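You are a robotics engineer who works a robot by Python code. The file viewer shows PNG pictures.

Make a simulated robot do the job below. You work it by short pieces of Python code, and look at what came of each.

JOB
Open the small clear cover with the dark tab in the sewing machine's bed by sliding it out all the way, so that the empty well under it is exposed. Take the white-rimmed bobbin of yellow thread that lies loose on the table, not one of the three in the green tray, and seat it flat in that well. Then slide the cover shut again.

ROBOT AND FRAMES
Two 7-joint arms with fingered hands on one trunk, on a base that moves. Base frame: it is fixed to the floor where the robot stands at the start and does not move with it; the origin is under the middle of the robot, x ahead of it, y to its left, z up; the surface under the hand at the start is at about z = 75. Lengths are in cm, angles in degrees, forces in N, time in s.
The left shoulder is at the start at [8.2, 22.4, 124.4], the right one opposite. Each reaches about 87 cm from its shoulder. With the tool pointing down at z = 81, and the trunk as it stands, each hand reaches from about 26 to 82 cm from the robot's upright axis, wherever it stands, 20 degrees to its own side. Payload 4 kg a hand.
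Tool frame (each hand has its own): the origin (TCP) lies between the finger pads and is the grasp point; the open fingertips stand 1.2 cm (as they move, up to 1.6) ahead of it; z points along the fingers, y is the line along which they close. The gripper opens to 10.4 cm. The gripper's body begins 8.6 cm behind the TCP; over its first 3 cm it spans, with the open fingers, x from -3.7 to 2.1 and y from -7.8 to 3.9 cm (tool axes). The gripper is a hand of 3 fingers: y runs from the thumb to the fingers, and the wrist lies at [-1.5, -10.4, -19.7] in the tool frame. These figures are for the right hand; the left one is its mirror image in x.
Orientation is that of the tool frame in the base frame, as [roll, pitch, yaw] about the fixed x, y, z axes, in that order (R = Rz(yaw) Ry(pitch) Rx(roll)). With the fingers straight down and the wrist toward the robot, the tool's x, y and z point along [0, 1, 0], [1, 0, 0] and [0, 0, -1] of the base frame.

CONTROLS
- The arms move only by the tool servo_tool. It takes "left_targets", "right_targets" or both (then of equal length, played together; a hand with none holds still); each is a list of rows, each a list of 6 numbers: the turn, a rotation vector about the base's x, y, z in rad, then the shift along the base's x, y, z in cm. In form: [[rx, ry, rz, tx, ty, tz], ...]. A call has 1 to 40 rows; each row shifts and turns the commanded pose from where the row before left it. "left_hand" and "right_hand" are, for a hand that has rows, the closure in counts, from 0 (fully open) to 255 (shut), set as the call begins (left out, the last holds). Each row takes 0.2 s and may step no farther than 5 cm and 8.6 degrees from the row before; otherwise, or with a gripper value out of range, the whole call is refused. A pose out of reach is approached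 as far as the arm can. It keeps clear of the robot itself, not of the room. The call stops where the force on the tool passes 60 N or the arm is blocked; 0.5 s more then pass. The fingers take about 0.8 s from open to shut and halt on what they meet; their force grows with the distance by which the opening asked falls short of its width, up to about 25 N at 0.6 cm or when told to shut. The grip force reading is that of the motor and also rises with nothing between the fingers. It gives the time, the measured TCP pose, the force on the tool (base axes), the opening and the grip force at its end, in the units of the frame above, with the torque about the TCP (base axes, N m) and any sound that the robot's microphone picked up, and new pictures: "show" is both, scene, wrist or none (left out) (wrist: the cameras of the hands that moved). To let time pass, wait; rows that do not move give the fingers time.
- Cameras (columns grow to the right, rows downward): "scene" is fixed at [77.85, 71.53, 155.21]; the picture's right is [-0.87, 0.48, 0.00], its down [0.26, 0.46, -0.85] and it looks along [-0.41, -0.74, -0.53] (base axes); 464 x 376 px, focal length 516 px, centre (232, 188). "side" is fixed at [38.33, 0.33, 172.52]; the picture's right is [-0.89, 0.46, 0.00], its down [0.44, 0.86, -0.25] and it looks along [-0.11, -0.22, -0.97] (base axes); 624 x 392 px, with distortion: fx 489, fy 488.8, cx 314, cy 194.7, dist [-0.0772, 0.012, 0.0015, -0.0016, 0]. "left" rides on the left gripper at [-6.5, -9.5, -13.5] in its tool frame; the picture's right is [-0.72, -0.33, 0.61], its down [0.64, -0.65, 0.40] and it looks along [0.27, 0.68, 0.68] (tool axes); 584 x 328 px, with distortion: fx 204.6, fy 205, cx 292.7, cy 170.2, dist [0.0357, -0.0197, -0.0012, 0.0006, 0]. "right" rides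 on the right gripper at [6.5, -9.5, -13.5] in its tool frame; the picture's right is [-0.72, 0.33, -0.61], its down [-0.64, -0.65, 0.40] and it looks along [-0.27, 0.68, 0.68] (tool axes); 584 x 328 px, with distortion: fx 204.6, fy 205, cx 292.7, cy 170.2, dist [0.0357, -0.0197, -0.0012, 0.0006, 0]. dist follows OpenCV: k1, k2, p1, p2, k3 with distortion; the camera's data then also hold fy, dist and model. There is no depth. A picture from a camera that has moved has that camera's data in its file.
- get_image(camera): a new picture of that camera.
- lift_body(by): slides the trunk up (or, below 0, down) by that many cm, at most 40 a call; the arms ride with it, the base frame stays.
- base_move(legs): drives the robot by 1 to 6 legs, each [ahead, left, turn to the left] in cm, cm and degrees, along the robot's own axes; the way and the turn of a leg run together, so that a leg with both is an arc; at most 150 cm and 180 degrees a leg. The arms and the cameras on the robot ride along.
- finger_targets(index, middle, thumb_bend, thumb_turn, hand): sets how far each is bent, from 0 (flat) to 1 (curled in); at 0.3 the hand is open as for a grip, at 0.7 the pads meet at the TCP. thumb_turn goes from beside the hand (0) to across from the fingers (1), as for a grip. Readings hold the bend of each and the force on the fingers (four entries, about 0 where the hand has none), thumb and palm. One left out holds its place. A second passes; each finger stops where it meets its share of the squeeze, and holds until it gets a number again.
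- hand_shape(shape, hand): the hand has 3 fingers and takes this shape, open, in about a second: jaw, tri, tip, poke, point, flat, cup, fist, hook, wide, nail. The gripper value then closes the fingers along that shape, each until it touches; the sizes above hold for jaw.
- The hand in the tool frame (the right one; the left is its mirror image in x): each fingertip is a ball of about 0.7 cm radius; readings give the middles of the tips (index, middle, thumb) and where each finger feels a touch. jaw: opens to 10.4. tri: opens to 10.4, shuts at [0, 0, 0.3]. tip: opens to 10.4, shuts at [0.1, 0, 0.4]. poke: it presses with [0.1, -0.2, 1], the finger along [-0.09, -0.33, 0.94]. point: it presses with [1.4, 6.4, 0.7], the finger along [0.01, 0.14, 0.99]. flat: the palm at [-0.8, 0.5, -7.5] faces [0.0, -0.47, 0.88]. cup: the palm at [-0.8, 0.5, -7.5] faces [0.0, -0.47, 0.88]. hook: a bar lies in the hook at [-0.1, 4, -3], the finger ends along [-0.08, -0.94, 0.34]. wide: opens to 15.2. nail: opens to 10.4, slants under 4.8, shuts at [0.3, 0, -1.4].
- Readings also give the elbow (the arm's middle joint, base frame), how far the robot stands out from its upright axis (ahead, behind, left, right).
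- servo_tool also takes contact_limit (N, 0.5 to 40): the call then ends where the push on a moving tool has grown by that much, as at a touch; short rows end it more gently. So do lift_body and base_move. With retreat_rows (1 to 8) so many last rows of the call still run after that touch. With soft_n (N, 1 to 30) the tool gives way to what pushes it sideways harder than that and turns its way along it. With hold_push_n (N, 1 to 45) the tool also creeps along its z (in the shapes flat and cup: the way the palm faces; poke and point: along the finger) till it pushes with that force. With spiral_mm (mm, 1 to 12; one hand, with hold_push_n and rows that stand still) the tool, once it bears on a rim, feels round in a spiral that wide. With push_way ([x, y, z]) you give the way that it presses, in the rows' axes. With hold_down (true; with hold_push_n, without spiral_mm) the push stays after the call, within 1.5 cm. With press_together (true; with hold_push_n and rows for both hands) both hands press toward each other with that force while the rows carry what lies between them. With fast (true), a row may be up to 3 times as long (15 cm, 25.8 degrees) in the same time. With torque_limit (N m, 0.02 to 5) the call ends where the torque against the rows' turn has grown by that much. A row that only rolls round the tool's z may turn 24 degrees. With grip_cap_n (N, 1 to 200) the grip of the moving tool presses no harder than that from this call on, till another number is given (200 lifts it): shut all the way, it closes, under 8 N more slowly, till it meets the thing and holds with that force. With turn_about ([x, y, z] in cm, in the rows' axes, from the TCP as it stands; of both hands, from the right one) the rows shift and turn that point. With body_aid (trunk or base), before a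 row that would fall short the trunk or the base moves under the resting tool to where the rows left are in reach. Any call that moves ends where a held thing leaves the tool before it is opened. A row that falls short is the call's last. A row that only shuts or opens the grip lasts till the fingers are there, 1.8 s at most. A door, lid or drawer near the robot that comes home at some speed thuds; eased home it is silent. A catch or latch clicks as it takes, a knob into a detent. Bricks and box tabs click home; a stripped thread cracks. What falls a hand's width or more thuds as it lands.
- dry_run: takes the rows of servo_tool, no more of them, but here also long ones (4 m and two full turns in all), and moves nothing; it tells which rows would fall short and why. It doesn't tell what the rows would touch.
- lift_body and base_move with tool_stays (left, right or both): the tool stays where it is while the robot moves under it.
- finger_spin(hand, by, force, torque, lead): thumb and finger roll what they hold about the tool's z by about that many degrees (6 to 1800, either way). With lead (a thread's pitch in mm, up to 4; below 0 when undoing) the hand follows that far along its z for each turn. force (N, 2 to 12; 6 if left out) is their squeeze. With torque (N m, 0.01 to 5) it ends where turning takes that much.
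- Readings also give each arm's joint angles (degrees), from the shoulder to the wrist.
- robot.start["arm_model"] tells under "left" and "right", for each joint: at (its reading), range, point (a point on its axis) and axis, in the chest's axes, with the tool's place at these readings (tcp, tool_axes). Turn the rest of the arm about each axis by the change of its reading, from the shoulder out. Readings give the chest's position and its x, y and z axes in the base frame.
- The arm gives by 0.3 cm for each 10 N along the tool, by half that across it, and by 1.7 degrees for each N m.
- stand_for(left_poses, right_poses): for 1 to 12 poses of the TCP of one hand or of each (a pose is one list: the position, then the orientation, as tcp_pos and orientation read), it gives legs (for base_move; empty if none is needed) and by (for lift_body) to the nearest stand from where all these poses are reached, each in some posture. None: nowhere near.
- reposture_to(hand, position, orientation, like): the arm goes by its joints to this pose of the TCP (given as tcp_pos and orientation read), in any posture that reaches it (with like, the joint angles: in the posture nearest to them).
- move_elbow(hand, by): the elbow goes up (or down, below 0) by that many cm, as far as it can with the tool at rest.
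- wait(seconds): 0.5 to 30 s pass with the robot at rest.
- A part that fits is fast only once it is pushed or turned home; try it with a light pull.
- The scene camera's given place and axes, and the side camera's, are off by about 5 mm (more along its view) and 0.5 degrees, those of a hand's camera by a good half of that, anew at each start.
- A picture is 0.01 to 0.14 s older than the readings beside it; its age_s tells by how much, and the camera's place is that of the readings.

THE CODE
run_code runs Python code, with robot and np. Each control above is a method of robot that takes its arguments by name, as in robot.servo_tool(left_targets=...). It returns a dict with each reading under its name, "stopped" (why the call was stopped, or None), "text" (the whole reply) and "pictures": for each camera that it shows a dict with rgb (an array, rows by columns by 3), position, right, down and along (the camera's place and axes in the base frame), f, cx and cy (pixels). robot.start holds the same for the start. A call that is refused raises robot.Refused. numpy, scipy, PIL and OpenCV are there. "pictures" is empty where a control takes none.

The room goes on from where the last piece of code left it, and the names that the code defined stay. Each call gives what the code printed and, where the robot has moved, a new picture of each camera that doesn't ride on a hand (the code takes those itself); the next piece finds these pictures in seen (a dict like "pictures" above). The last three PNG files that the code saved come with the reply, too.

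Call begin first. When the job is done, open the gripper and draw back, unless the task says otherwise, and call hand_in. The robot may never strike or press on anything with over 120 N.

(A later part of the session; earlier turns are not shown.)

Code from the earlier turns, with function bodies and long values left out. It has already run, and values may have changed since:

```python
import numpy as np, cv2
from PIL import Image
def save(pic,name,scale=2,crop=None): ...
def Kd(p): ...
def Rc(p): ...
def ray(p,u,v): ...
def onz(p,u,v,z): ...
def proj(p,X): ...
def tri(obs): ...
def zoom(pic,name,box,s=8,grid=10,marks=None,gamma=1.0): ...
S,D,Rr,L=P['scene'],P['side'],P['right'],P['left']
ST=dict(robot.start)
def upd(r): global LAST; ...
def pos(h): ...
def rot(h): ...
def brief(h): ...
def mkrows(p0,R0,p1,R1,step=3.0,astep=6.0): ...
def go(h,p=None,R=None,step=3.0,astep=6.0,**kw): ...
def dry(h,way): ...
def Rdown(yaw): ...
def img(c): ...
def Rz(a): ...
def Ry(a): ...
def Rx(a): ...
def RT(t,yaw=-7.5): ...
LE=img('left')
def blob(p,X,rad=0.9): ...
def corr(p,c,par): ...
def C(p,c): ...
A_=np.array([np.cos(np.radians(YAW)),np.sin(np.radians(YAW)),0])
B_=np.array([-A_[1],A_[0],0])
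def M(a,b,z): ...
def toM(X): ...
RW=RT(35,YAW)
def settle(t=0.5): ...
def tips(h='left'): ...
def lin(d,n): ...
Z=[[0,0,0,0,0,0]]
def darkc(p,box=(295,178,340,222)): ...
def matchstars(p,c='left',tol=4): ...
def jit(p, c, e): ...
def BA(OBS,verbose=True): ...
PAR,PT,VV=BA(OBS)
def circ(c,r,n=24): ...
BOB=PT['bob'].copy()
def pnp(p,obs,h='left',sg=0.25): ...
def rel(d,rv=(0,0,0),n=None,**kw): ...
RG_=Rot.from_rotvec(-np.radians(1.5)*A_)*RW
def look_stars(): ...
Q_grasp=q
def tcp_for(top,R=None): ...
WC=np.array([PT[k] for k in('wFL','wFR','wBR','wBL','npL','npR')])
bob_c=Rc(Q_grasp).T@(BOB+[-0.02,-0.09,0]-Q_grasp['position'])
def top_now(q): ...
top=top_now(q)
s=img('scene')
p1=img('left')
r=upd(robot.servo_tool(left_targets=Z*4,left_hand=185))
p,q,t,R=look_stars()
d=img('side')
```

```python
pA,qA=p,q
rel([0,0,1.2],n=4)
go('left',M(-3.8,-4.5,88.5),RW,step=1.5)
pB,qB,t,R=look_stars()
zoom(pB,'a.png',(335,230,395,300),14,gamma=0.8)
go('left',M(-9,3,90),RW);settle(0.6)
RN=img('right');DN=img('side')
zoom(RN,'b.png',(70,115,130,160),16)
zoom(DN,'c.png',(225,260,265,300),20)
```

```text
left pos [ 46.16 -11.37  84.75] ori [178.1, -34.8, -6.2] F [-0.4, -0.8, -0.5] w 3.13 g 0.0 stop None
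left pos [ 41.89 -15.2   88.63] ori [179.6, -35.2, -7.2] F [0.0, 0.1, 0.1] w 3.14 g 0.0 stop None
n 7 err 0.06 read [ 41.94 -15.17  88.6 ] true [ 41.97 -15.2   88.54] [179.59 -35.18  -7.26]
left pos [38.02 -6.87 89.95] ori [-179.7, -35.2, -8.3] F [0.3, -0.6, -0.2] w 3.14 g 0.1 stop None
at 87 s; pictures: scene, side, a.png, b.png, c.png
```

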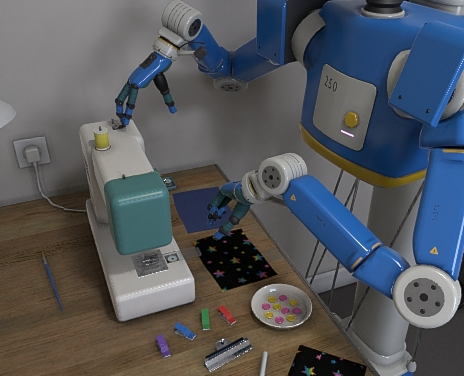

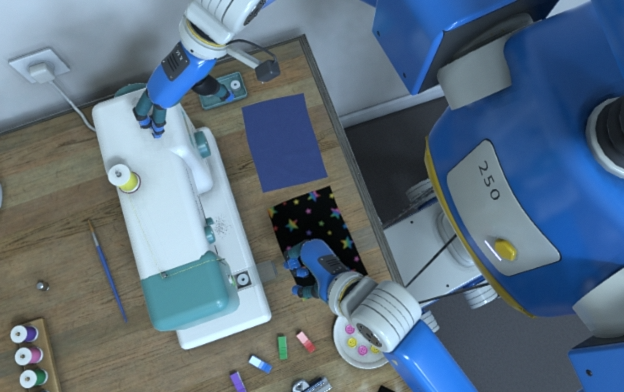

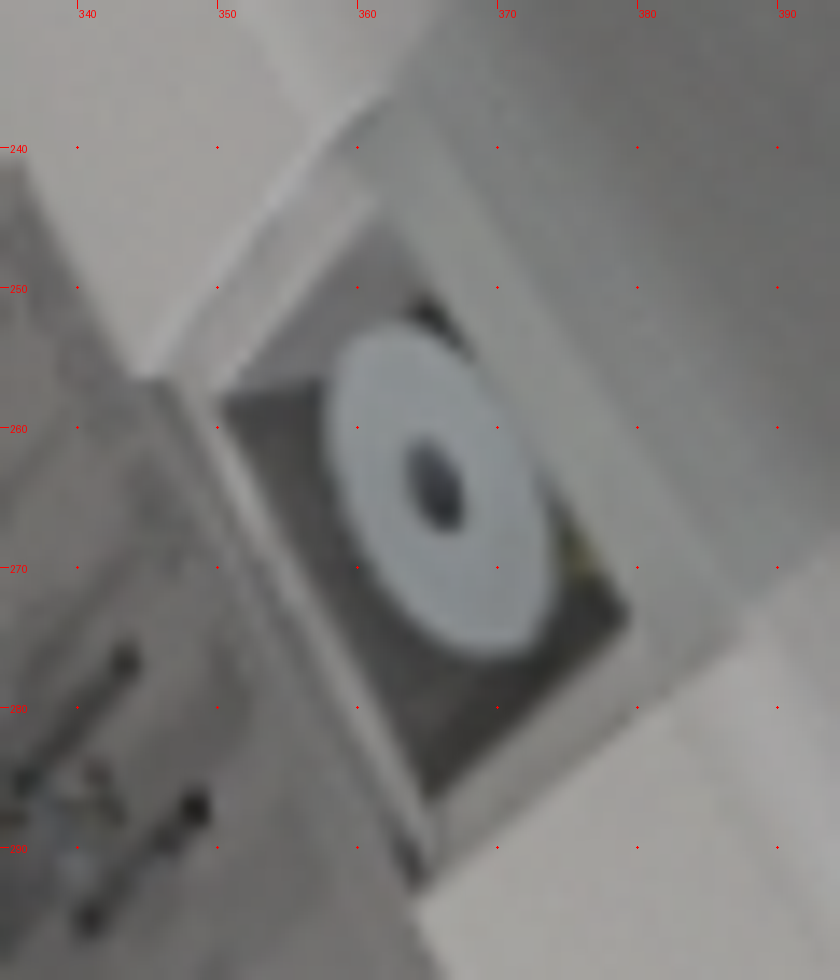

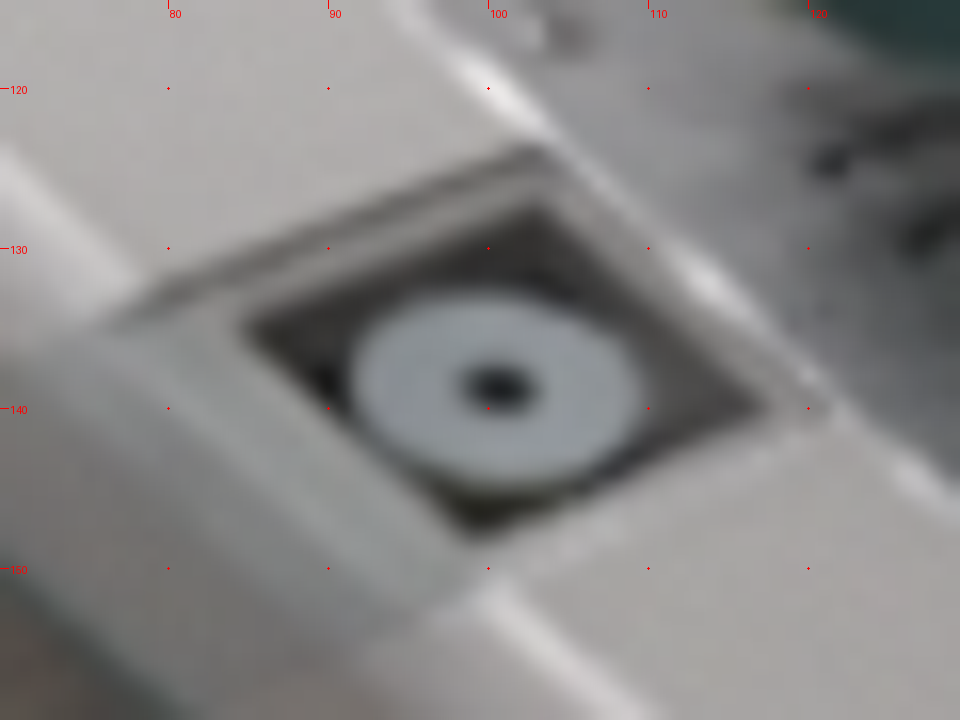

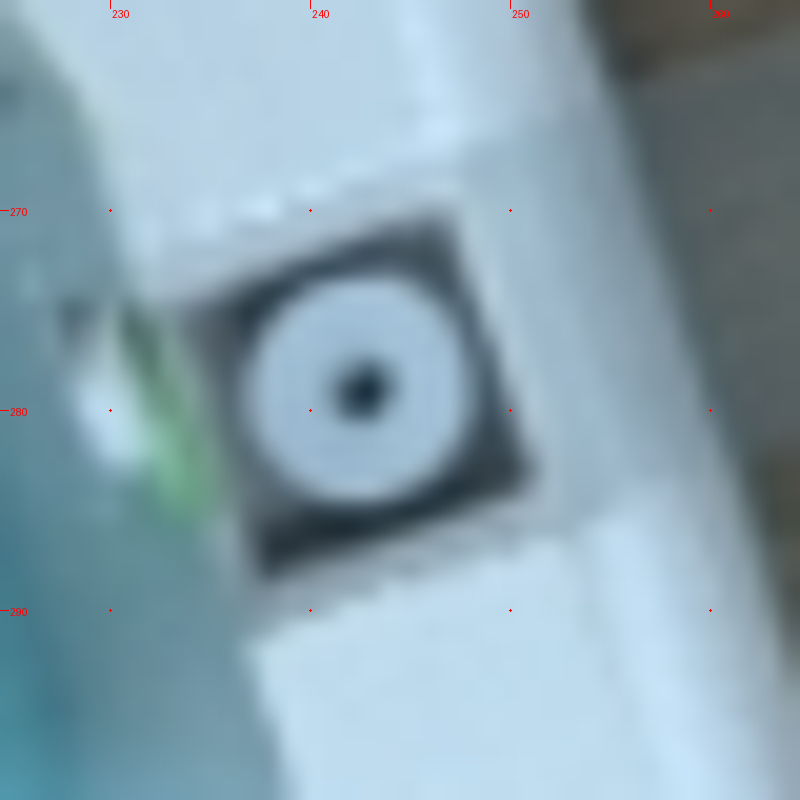

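```python
rn,dn=C(RN,'right'),C(DN,'side')
X,e=tri([(qA,314.8,208.6),(qB,365.5,264.2),(rn,100.6,138.8),(dn,242.6,279)]);print(toM(X),np.array(e))
im1=zoom(pB,None,(345,240,385,290),16,gamma=0.8,marks=proj(qB,circ(X,1.05)))
im2=zoom(pA,None,(295,185,335,235),16,gamma=0.8,marks=proj(qA,circ(X,1.05)))
im=Image.new('RGB',(1280,800));im.paste(im1,(0,0));im.paste(im2,(640,0));im.save('a.png')
zoom(RN,'b.png',(80,122,122,155),18,marks=proj(rn,circ(X,1.05)))
```

```text
[-0.1  -0.03 82.03] [0.02 0.01 0.05 0.05]
at 87 s; pictures: a.png, b.png
```

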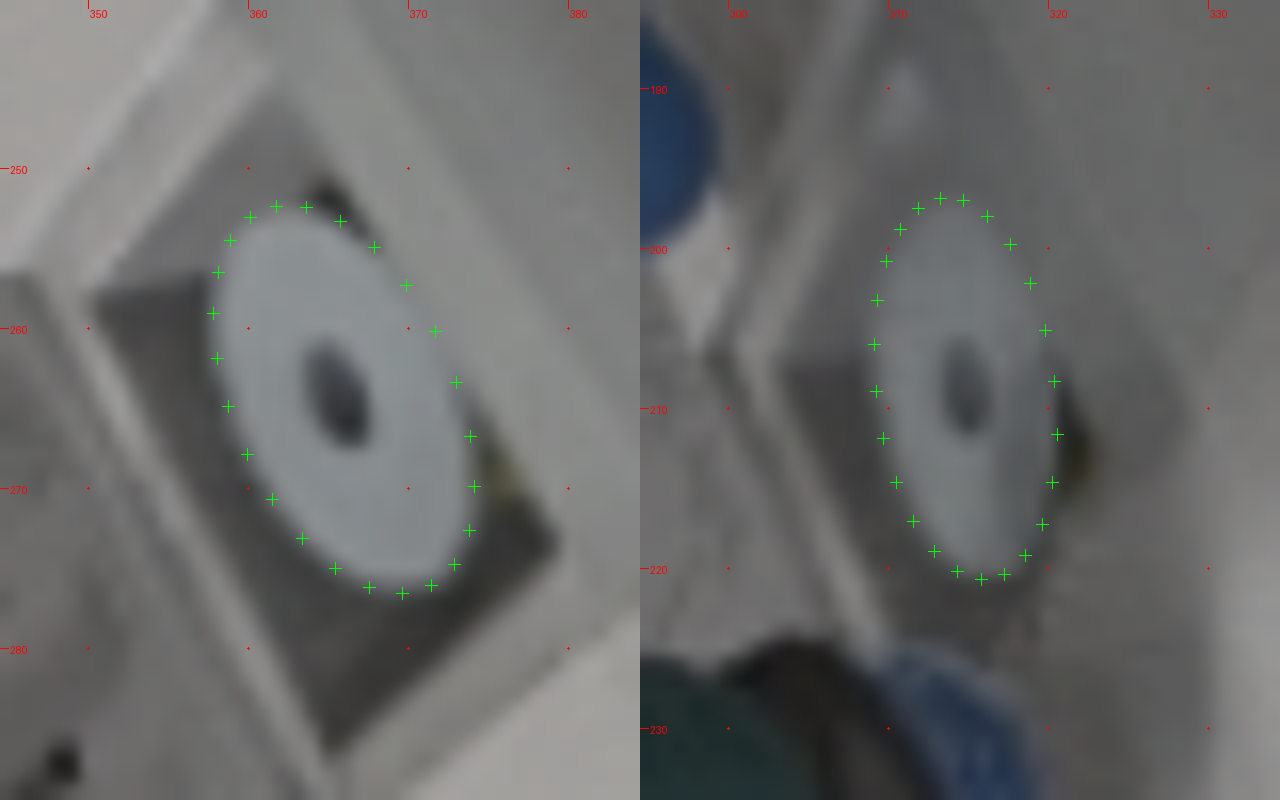

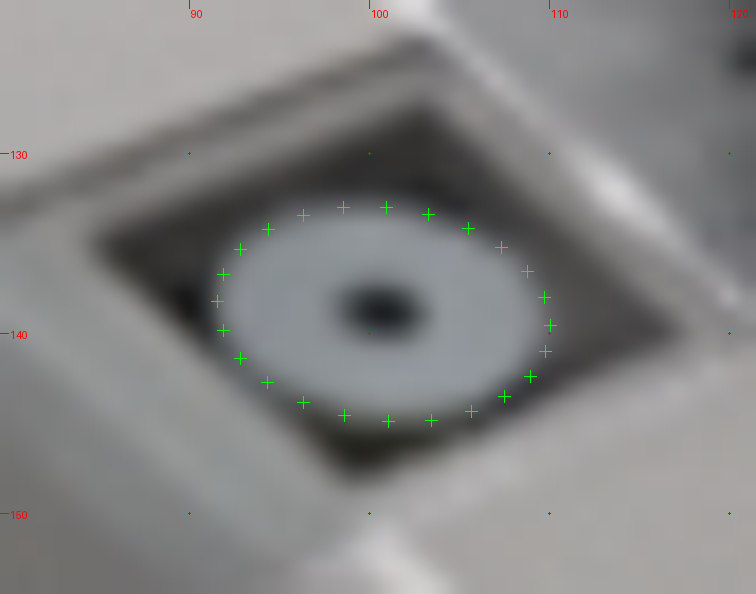

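```python
go('left',M(-8.6,0,85),RG_,left_hand=250,grip_cap_n=10,step=1.5)
go('left',M(-8.3,0,82.55),RG_,step=0.6,contact_limit=3)
p,q,t,R=look_stars()
tp=t+R.apply(ST['left_fingertips']);print([toM(x) for x in tp])
zoom(p,'a.png',(250,160,350,270),9,gamma=0.7,marks=proj(q,tp))
d=img('side');zoom(d,'b.png',(230,240,310,305),12)
```

```text
left pos [ 37.92 -10.28  84.91] ori [178.3, -34.8, -6.5] F [0.5, -0.2, -0.2] w 0.72 g 1.8 stop None
left pos [ 38.25 -10.17  82.66] ori [178.2, -34.7, -6.5] F [-0.1, 0.5, 0.6] w 0.33 g 0.0 stop None
n 11 err 0.09 read [ 38.23 -10.15  82.65] true [ 38.14 -10.11  82.68] [178.17 -34.67  -6.52]
[array([-8.24, -0.82, 82.32]), array([-10.34,   0.48,  86.98]), array([-8.21,  0.93, 82.36])]
at 90 s; pictures: scene, side, a.png, b.png
```

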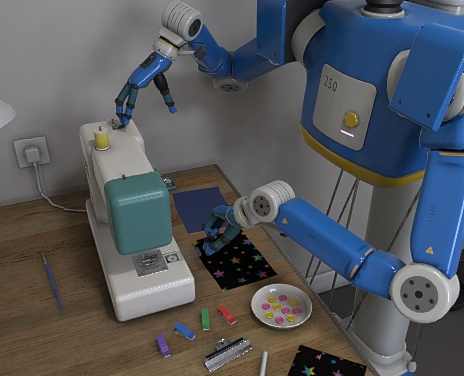

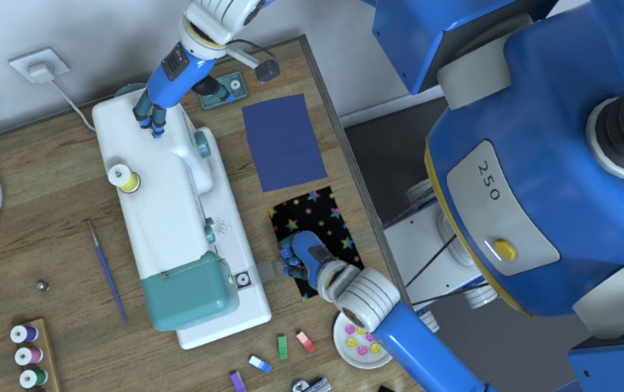

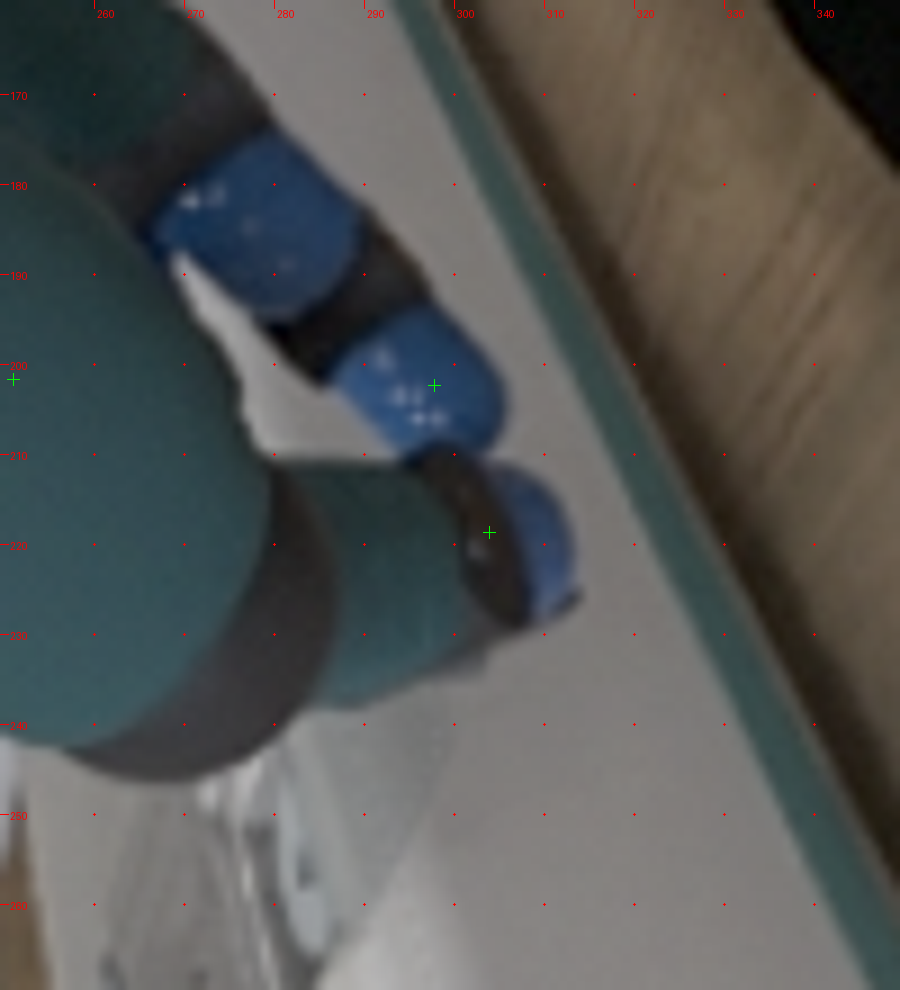

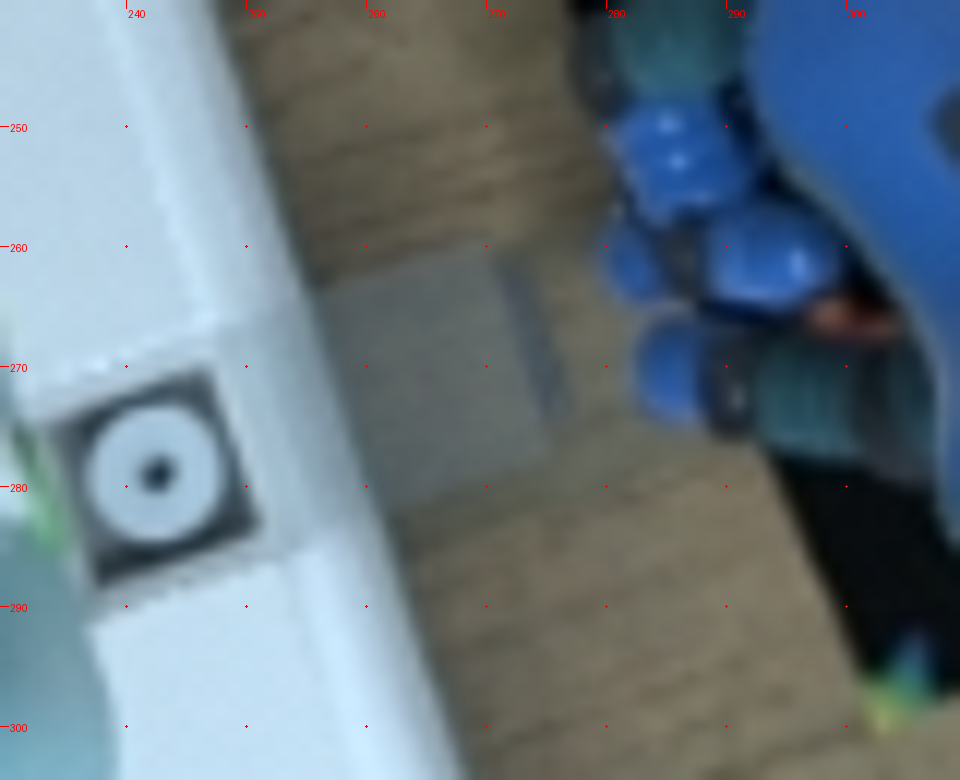

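```python
rel([0,0,-0.15],n=1)
r=rel(3.6*A_,n=20,contact_limit=3);print(toM(pos('left')))
if not r['stopped']:
    r=rel(1.3*A_,n=20,contact_limit=3);print(toM(pos('left')))
print([l for l in r['text'].split('\n') if 'sound' in l or 'touch' in l or 'forces' in l])
p,q,t,R=look_stars()
tp=t+R.apply(ST['left_fingertips']);print([toM(x) for x in tp],LAST['left_mean force'])
zoom(p,'a.png',(250,160,350,270),9,gamma=0.7)
d=img('side');zoom(d,'b.png',(220,245,300,305),12)
zoom(img('right'),'c.png',(50,100,140,170),11)
```

```text
left pos [ 38.25 -10.04  82.45] ori [178.2, -34.7, -6.5] F [0.3, -0.1, 0.2] w 0.33 g 0.0 stop None
left pos [ 41.68 -10.5   82.55] ori [178.3, -34.7, -6.6] F [0.1, 0.4, -0.3] w 0.18 g 0.1 stop None
[-4.8   0.1  82.55]
left pos [ 42.57 -10.45  82.48] ori [178.4, -34.8, -6.5] F [-0.9, 2.2, -0.7] w 0.4 g 10.3 stop stopped in row 15 (left hand): the force on the tool changed by as much as was asked; the commanded pose now lies on the row's line, as far along as the tool got
[-3.92  0.26 82.48]
['left_finger forces: [0.1, 0.1, 0.0, 0.0, 0.0, 0.0]', 'right_finger forces: [0.1, 0.1, 0.0, 0.0, 0.0, 0.1]']
n 10 err 0.1 read [ 42.33 -10.67  82.45] true [ 42.32 -10.59  82.43] [178.1  -34.87  -6.49]
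[array([-4.03, -0.67, 82.12]), array([-6.12,  0.62, 86.76]), array([-4.05,  0.97, 82.17])] [-0.98, 1.24, -0.27]
at 99 s; pictures: scene, side, a.png, b.png, c.png
```

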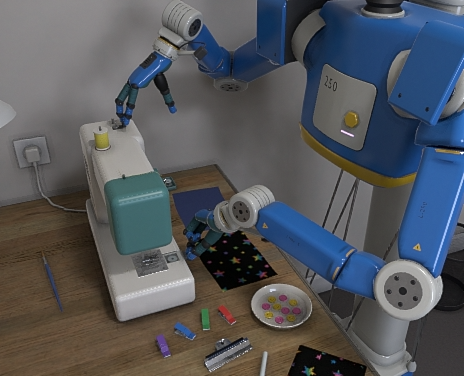

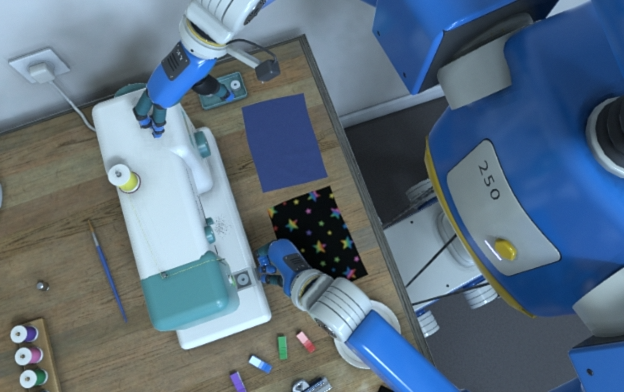

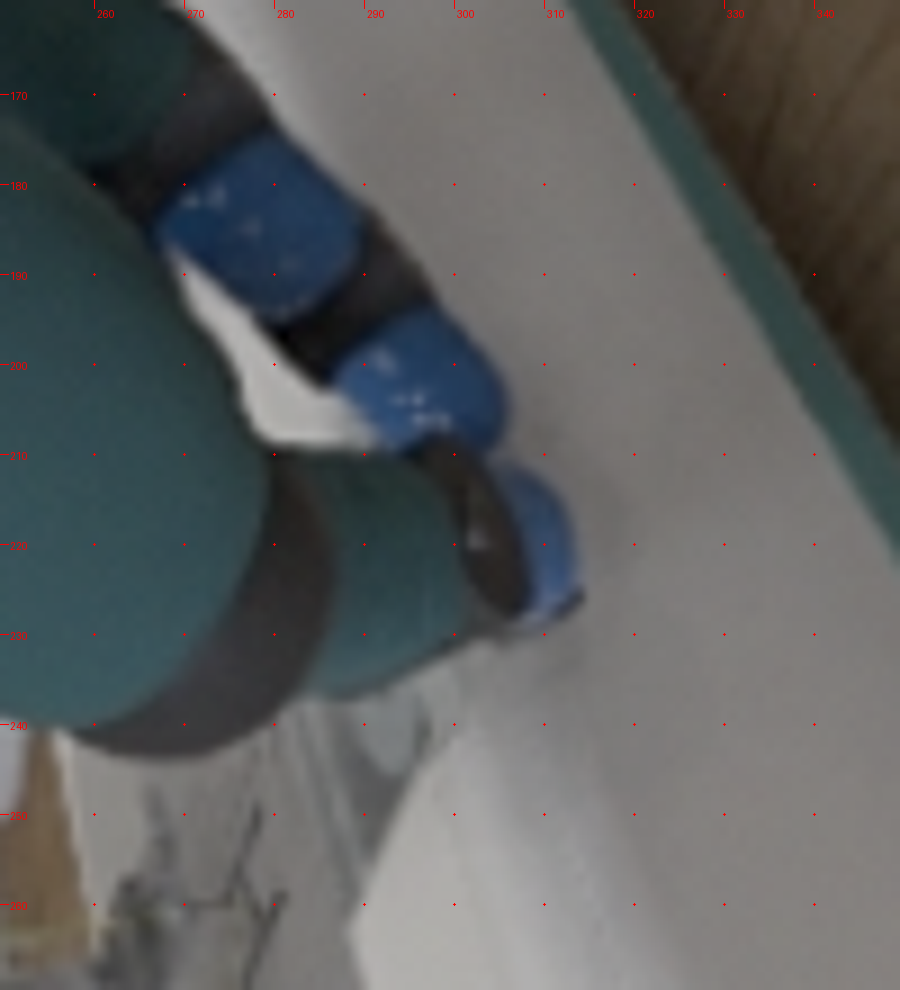

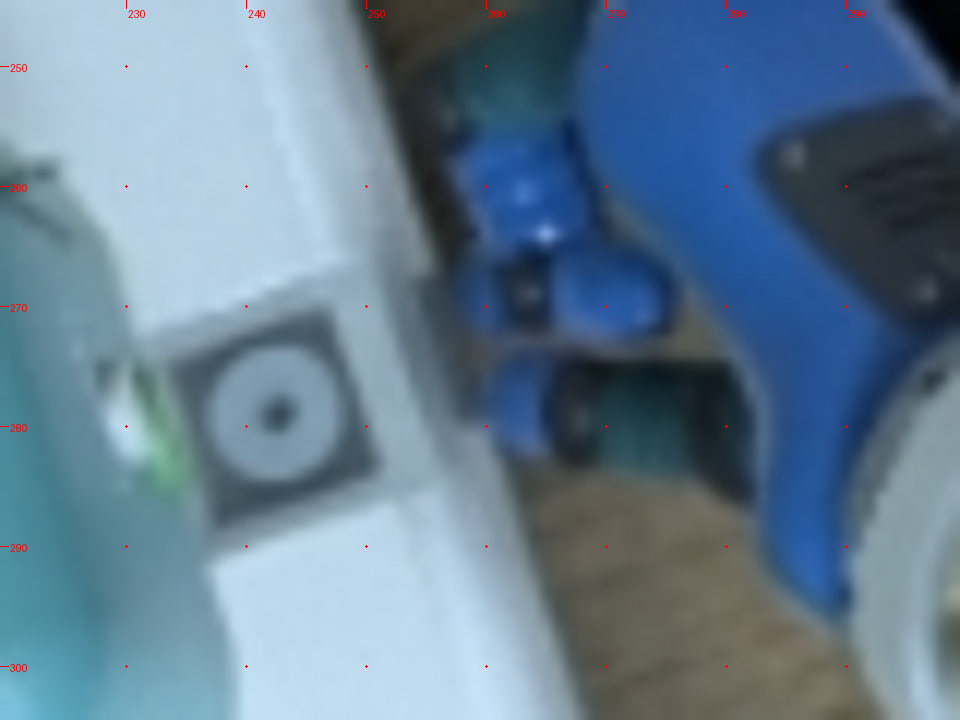

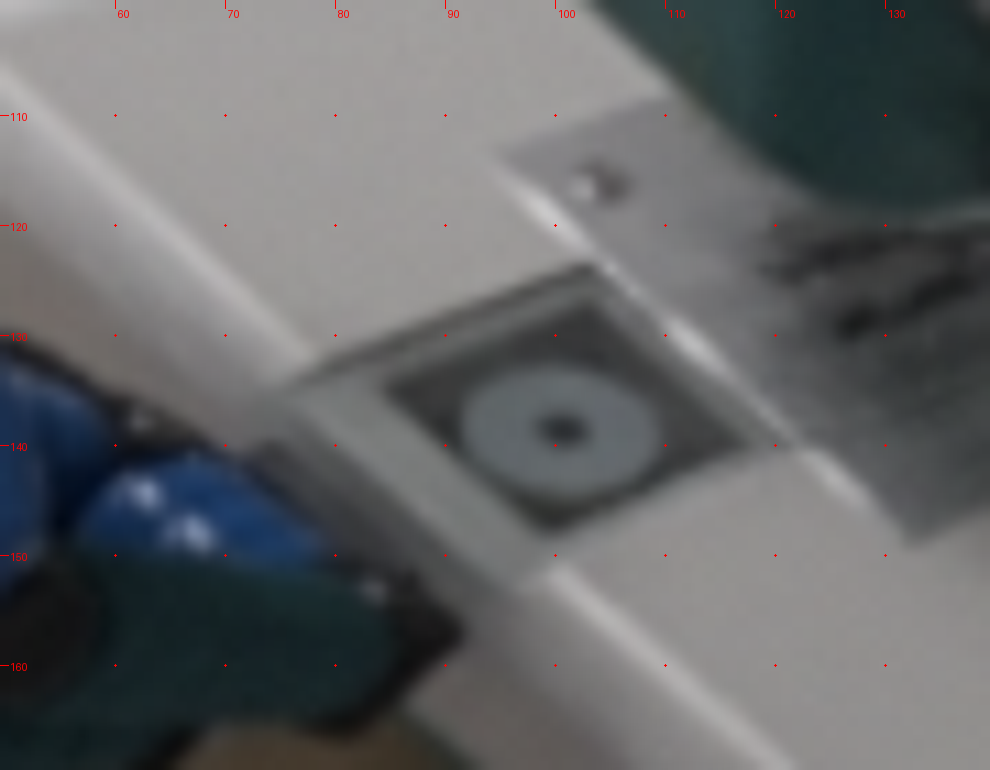

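```python
rel(-2.0*A_,n=8)
rel([0,0,4],n=4)
go('left',[41.92,-15.13,88.5],RT(35),step=1.5,left_hand=160)
pC,qC,t,R=look_stars()
tb=[onz(VV['LE'],366.5,238.3,82.45),onz(VV['LE'],383,264.3,82.45),onz(VV['LE'],373,236.3,81.9),onz(VV['LE'],389.7,261,81.9)]
im1=zoom(LE,None,(338,225,398,300),11,gamma=0.8,marks=proj(VV['LE'],tb))
im2=zoom(pC,None,(338,225,398,300),11,gamma=0.8,marks=proj(qC,tb))
im=Image.new('RGB',(1320,825));im.paste(im1,(0,0));im.paste(im2,(660,0));im.save('a.png')
go('left',M(-10,8,93),RW);settle(0.6)
RO=img('right');DO=img('side')
im1=zoom(Rr,None,(60,110,130,165),10);im2=zoom(RO,None,(60,110,130,165),10)
im=Image.new('RGB',(1400,550));im.paste(im1,(0,0));im.paste(im2,(700,0));im.save('b.png')
im1=zoom(D,None,(225,255,275,300),13);im2=zoom(DO,None,(225,255,275,300),13)
im=Image.new('RGB',(1300,585));im.paste(im1,(0,0));im.paste(im2,(650,0));im.save('c.png')
```

```text
left pos [ 40.41 -10.4   82.44] ori [178.1, -34.8, -6.4] F [-0.3, -0.6, 0.1] w 0.23 g 0.1 stop None
left pos [ 40.41 -10.37  86.54] ori [178.1, -34.8, -6.4] F [0.1, -0.3, 0.1] w 0.23 g 0.1 stop None
left pos [ 41.95 -15.2   88.53] ori [179.9, -35.0, -7.7] F [-1.1, -1.2, -0.5] w 3.66 g 0.1 stop None
n 7 err 0.08 read [ 41.95 -15.18  88.54] true [ 42.01 -15.11  88.61] [179.9  -35.02  -7.79]
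left pos [37.7  -1.84 92.94] ori [179.7, -35.1, -7.7] F [-0.4, 0.7, 0.1] w 3.66 g 0.1 stop None
at 106 s; pictures: scene, side, a.png, b.png, c.png
```

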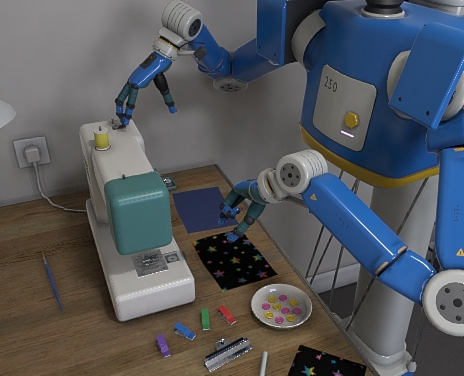

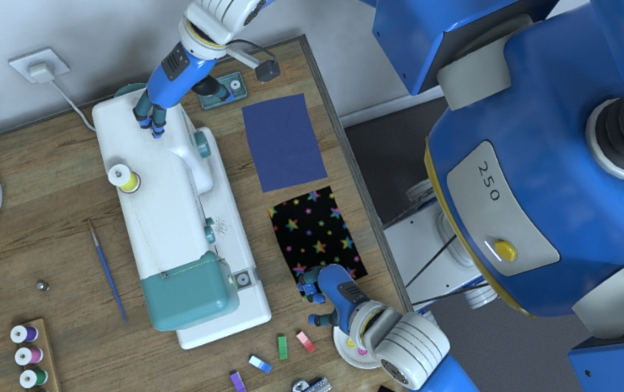

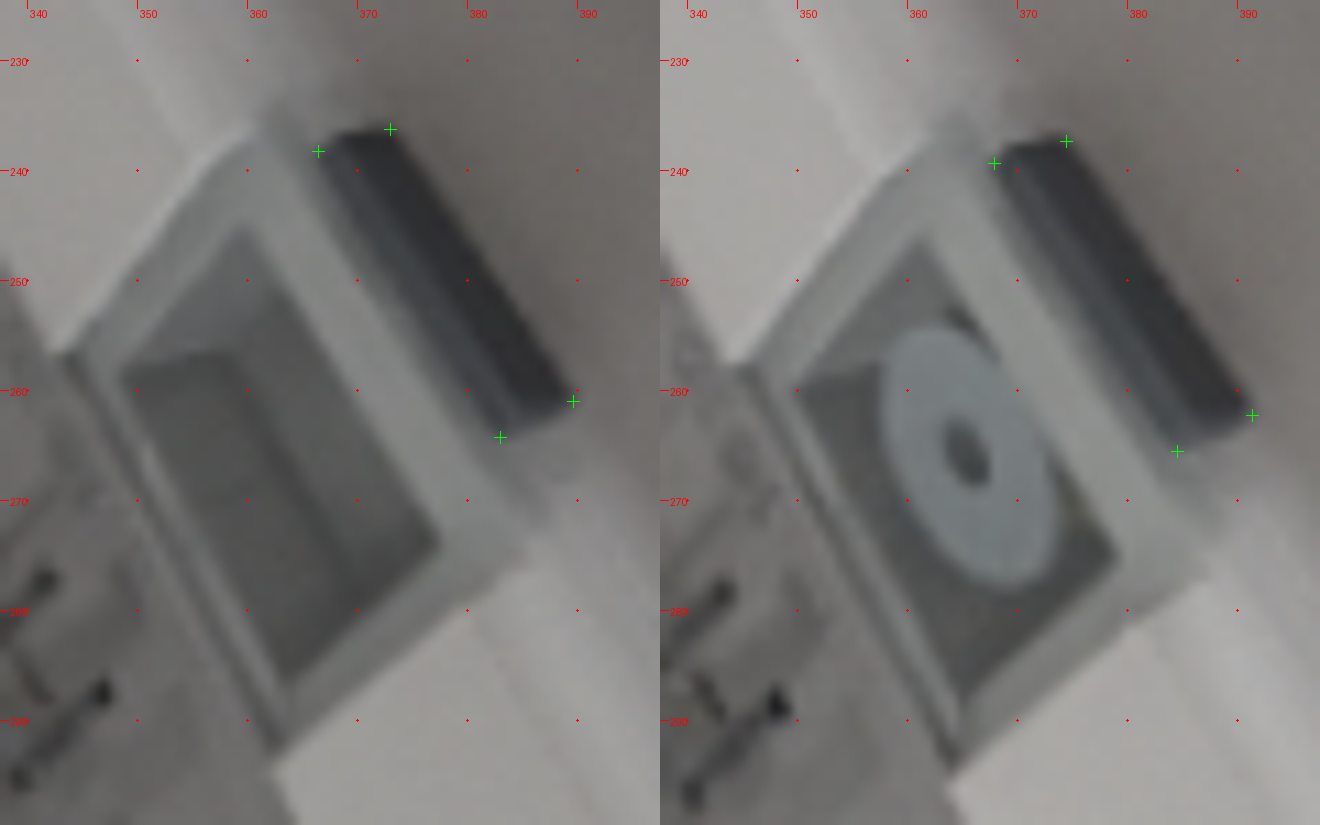

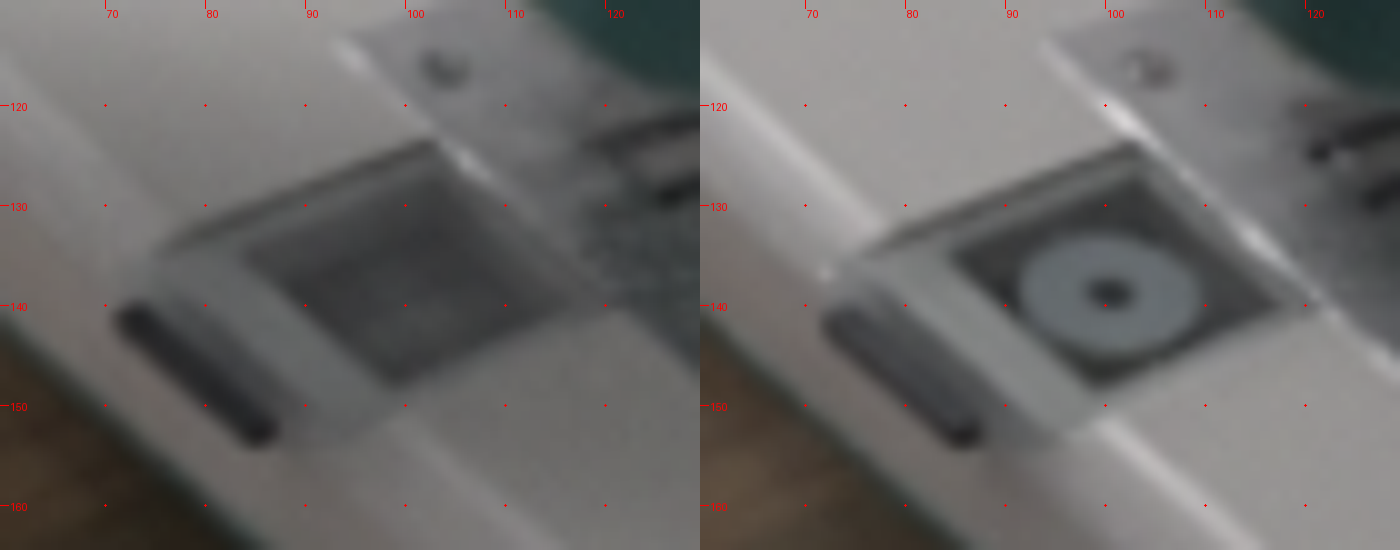

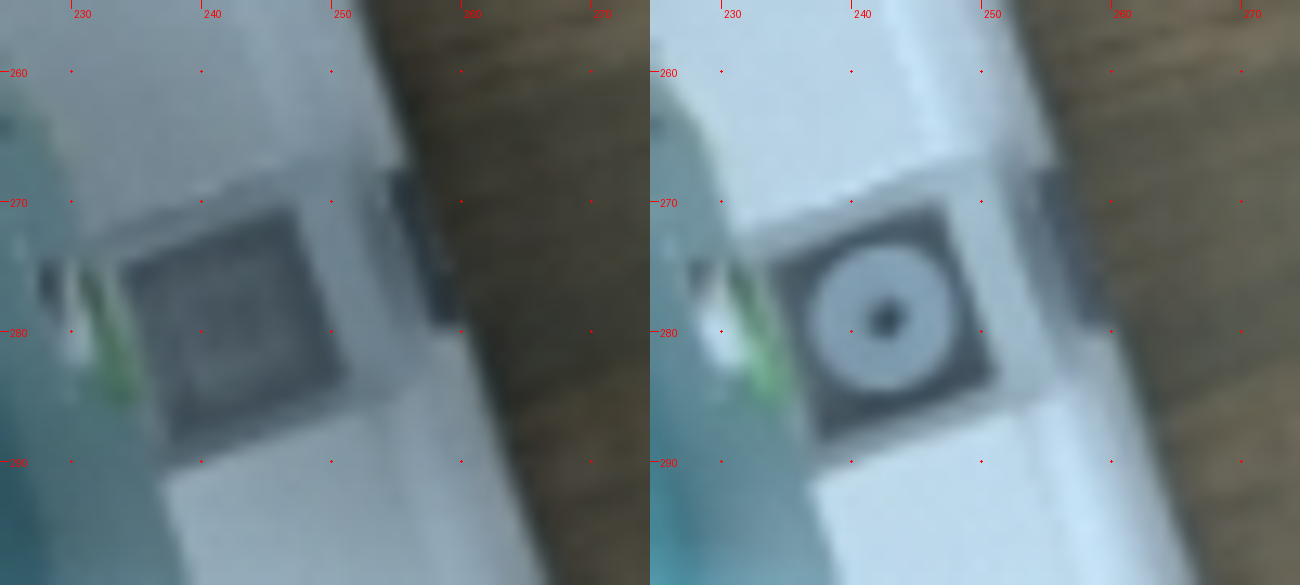

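```python
go('left',[38,10,98],RT(15),left_hand=0,grip_cap_n=200)
r=upd(robot.lift_body(by=8));brief('left');brief('right')
settle(1.0)
DF=img('side');SF=img('scene')
a=np.concatenate([np.asarray(D['rgb']),np.asarray(DF['rgb'])],0)
Image.fromarray(a.astype(np.uint8)).resize((936,1176),Image.BICUBIC).save('a.png')
zoom(DF,'b.png',(215,245,295,310),12,grid=0)
```

```text
left pos [37.91 10.08 97.89] ori [-179.7, -15.1, -7.6] F [-0.2, 0.2, 0.8] w 10.44 g 0.1 stop None
left pos [ 37.95  10.06 105.78] ori [-179.7, -15.1, -7.6] F [-0.2, -0.6, 0.5] w 10.44 g 0.1 stop None
right pos [ 40.66 -33.33 114.61] ori [-179.9, -0.1, 90.0] F [0.2, -0.4, 0.8] w 10.35 g 0.1 stop None
at 111 s; pictures: scene, side, a.png, b.png
```

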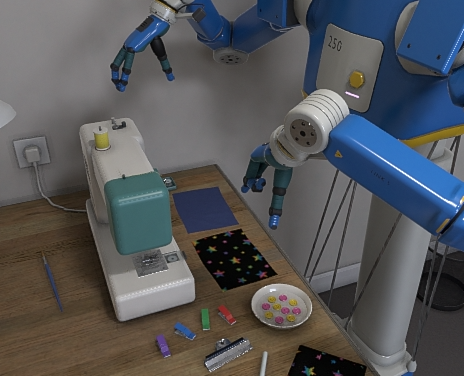

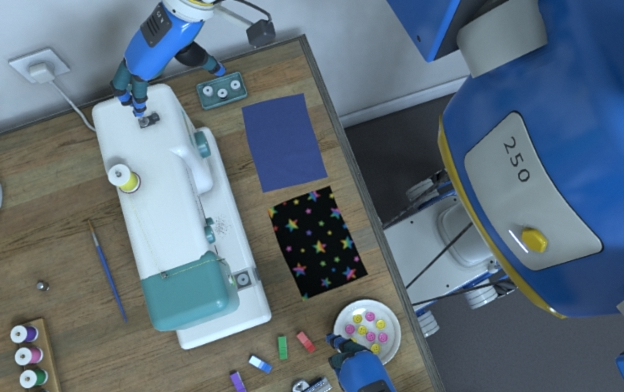

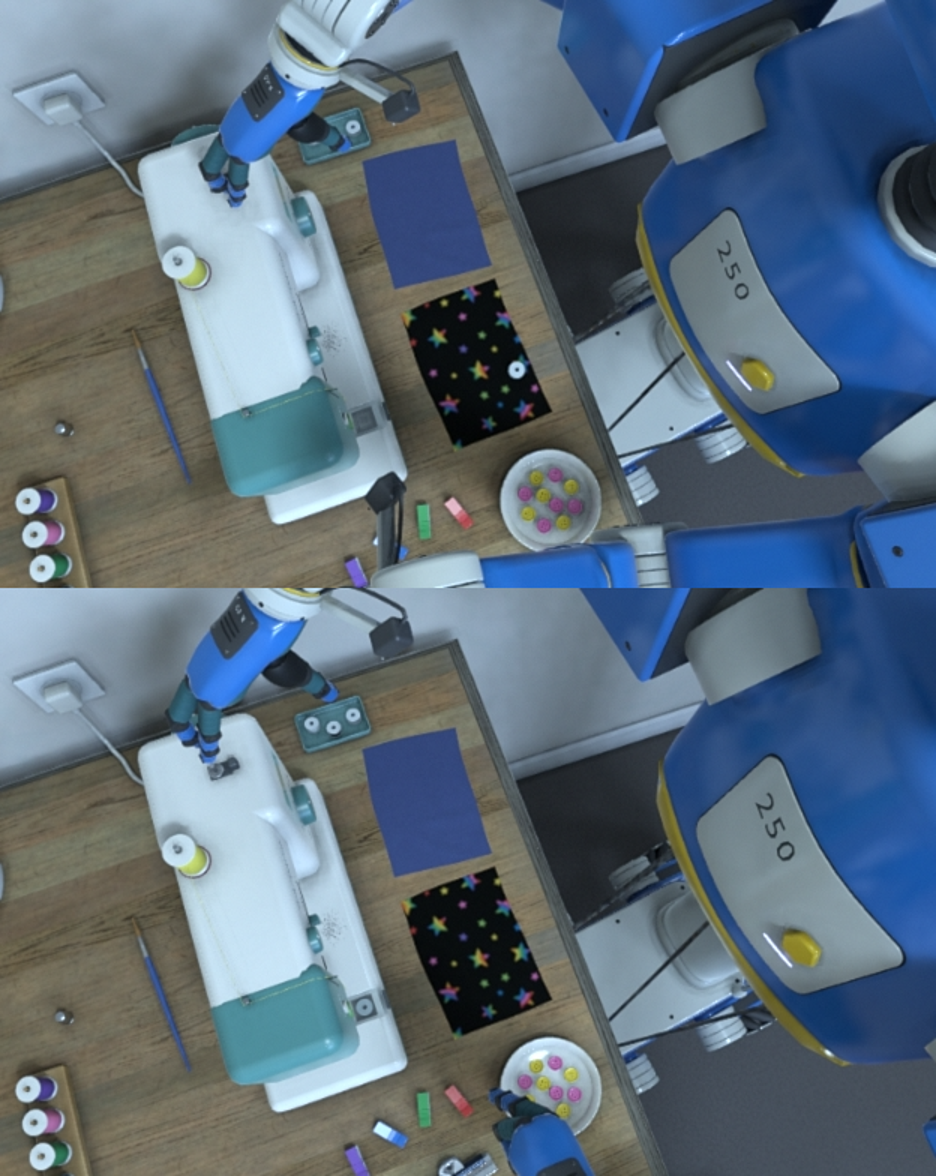

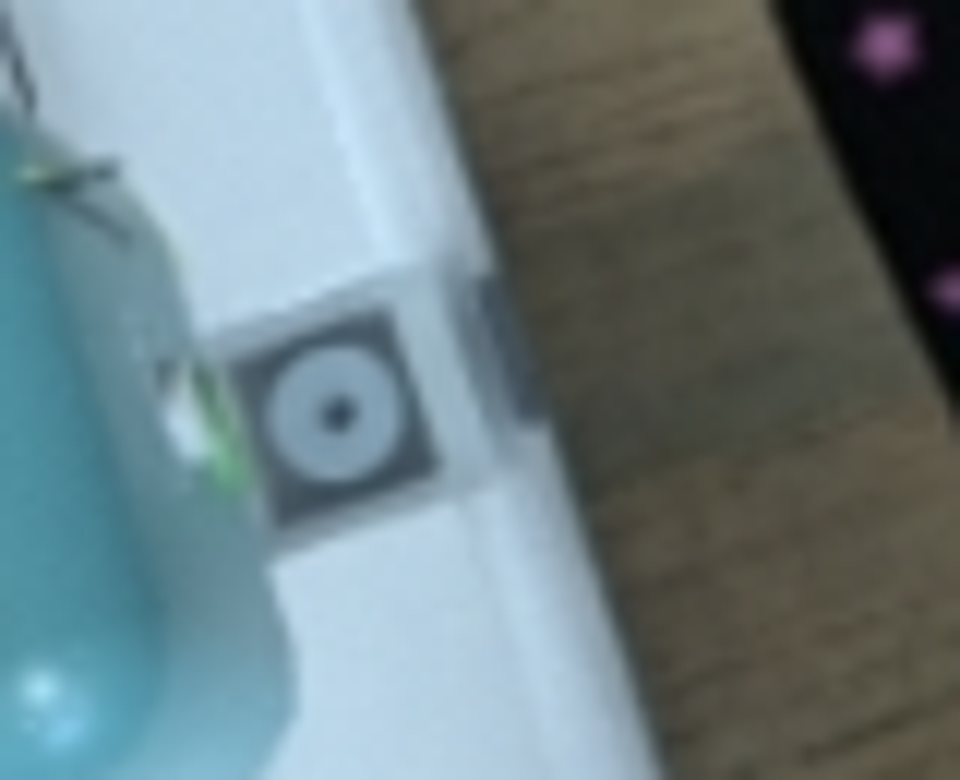

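Request:
hand_in()

```text
Handed in.
```

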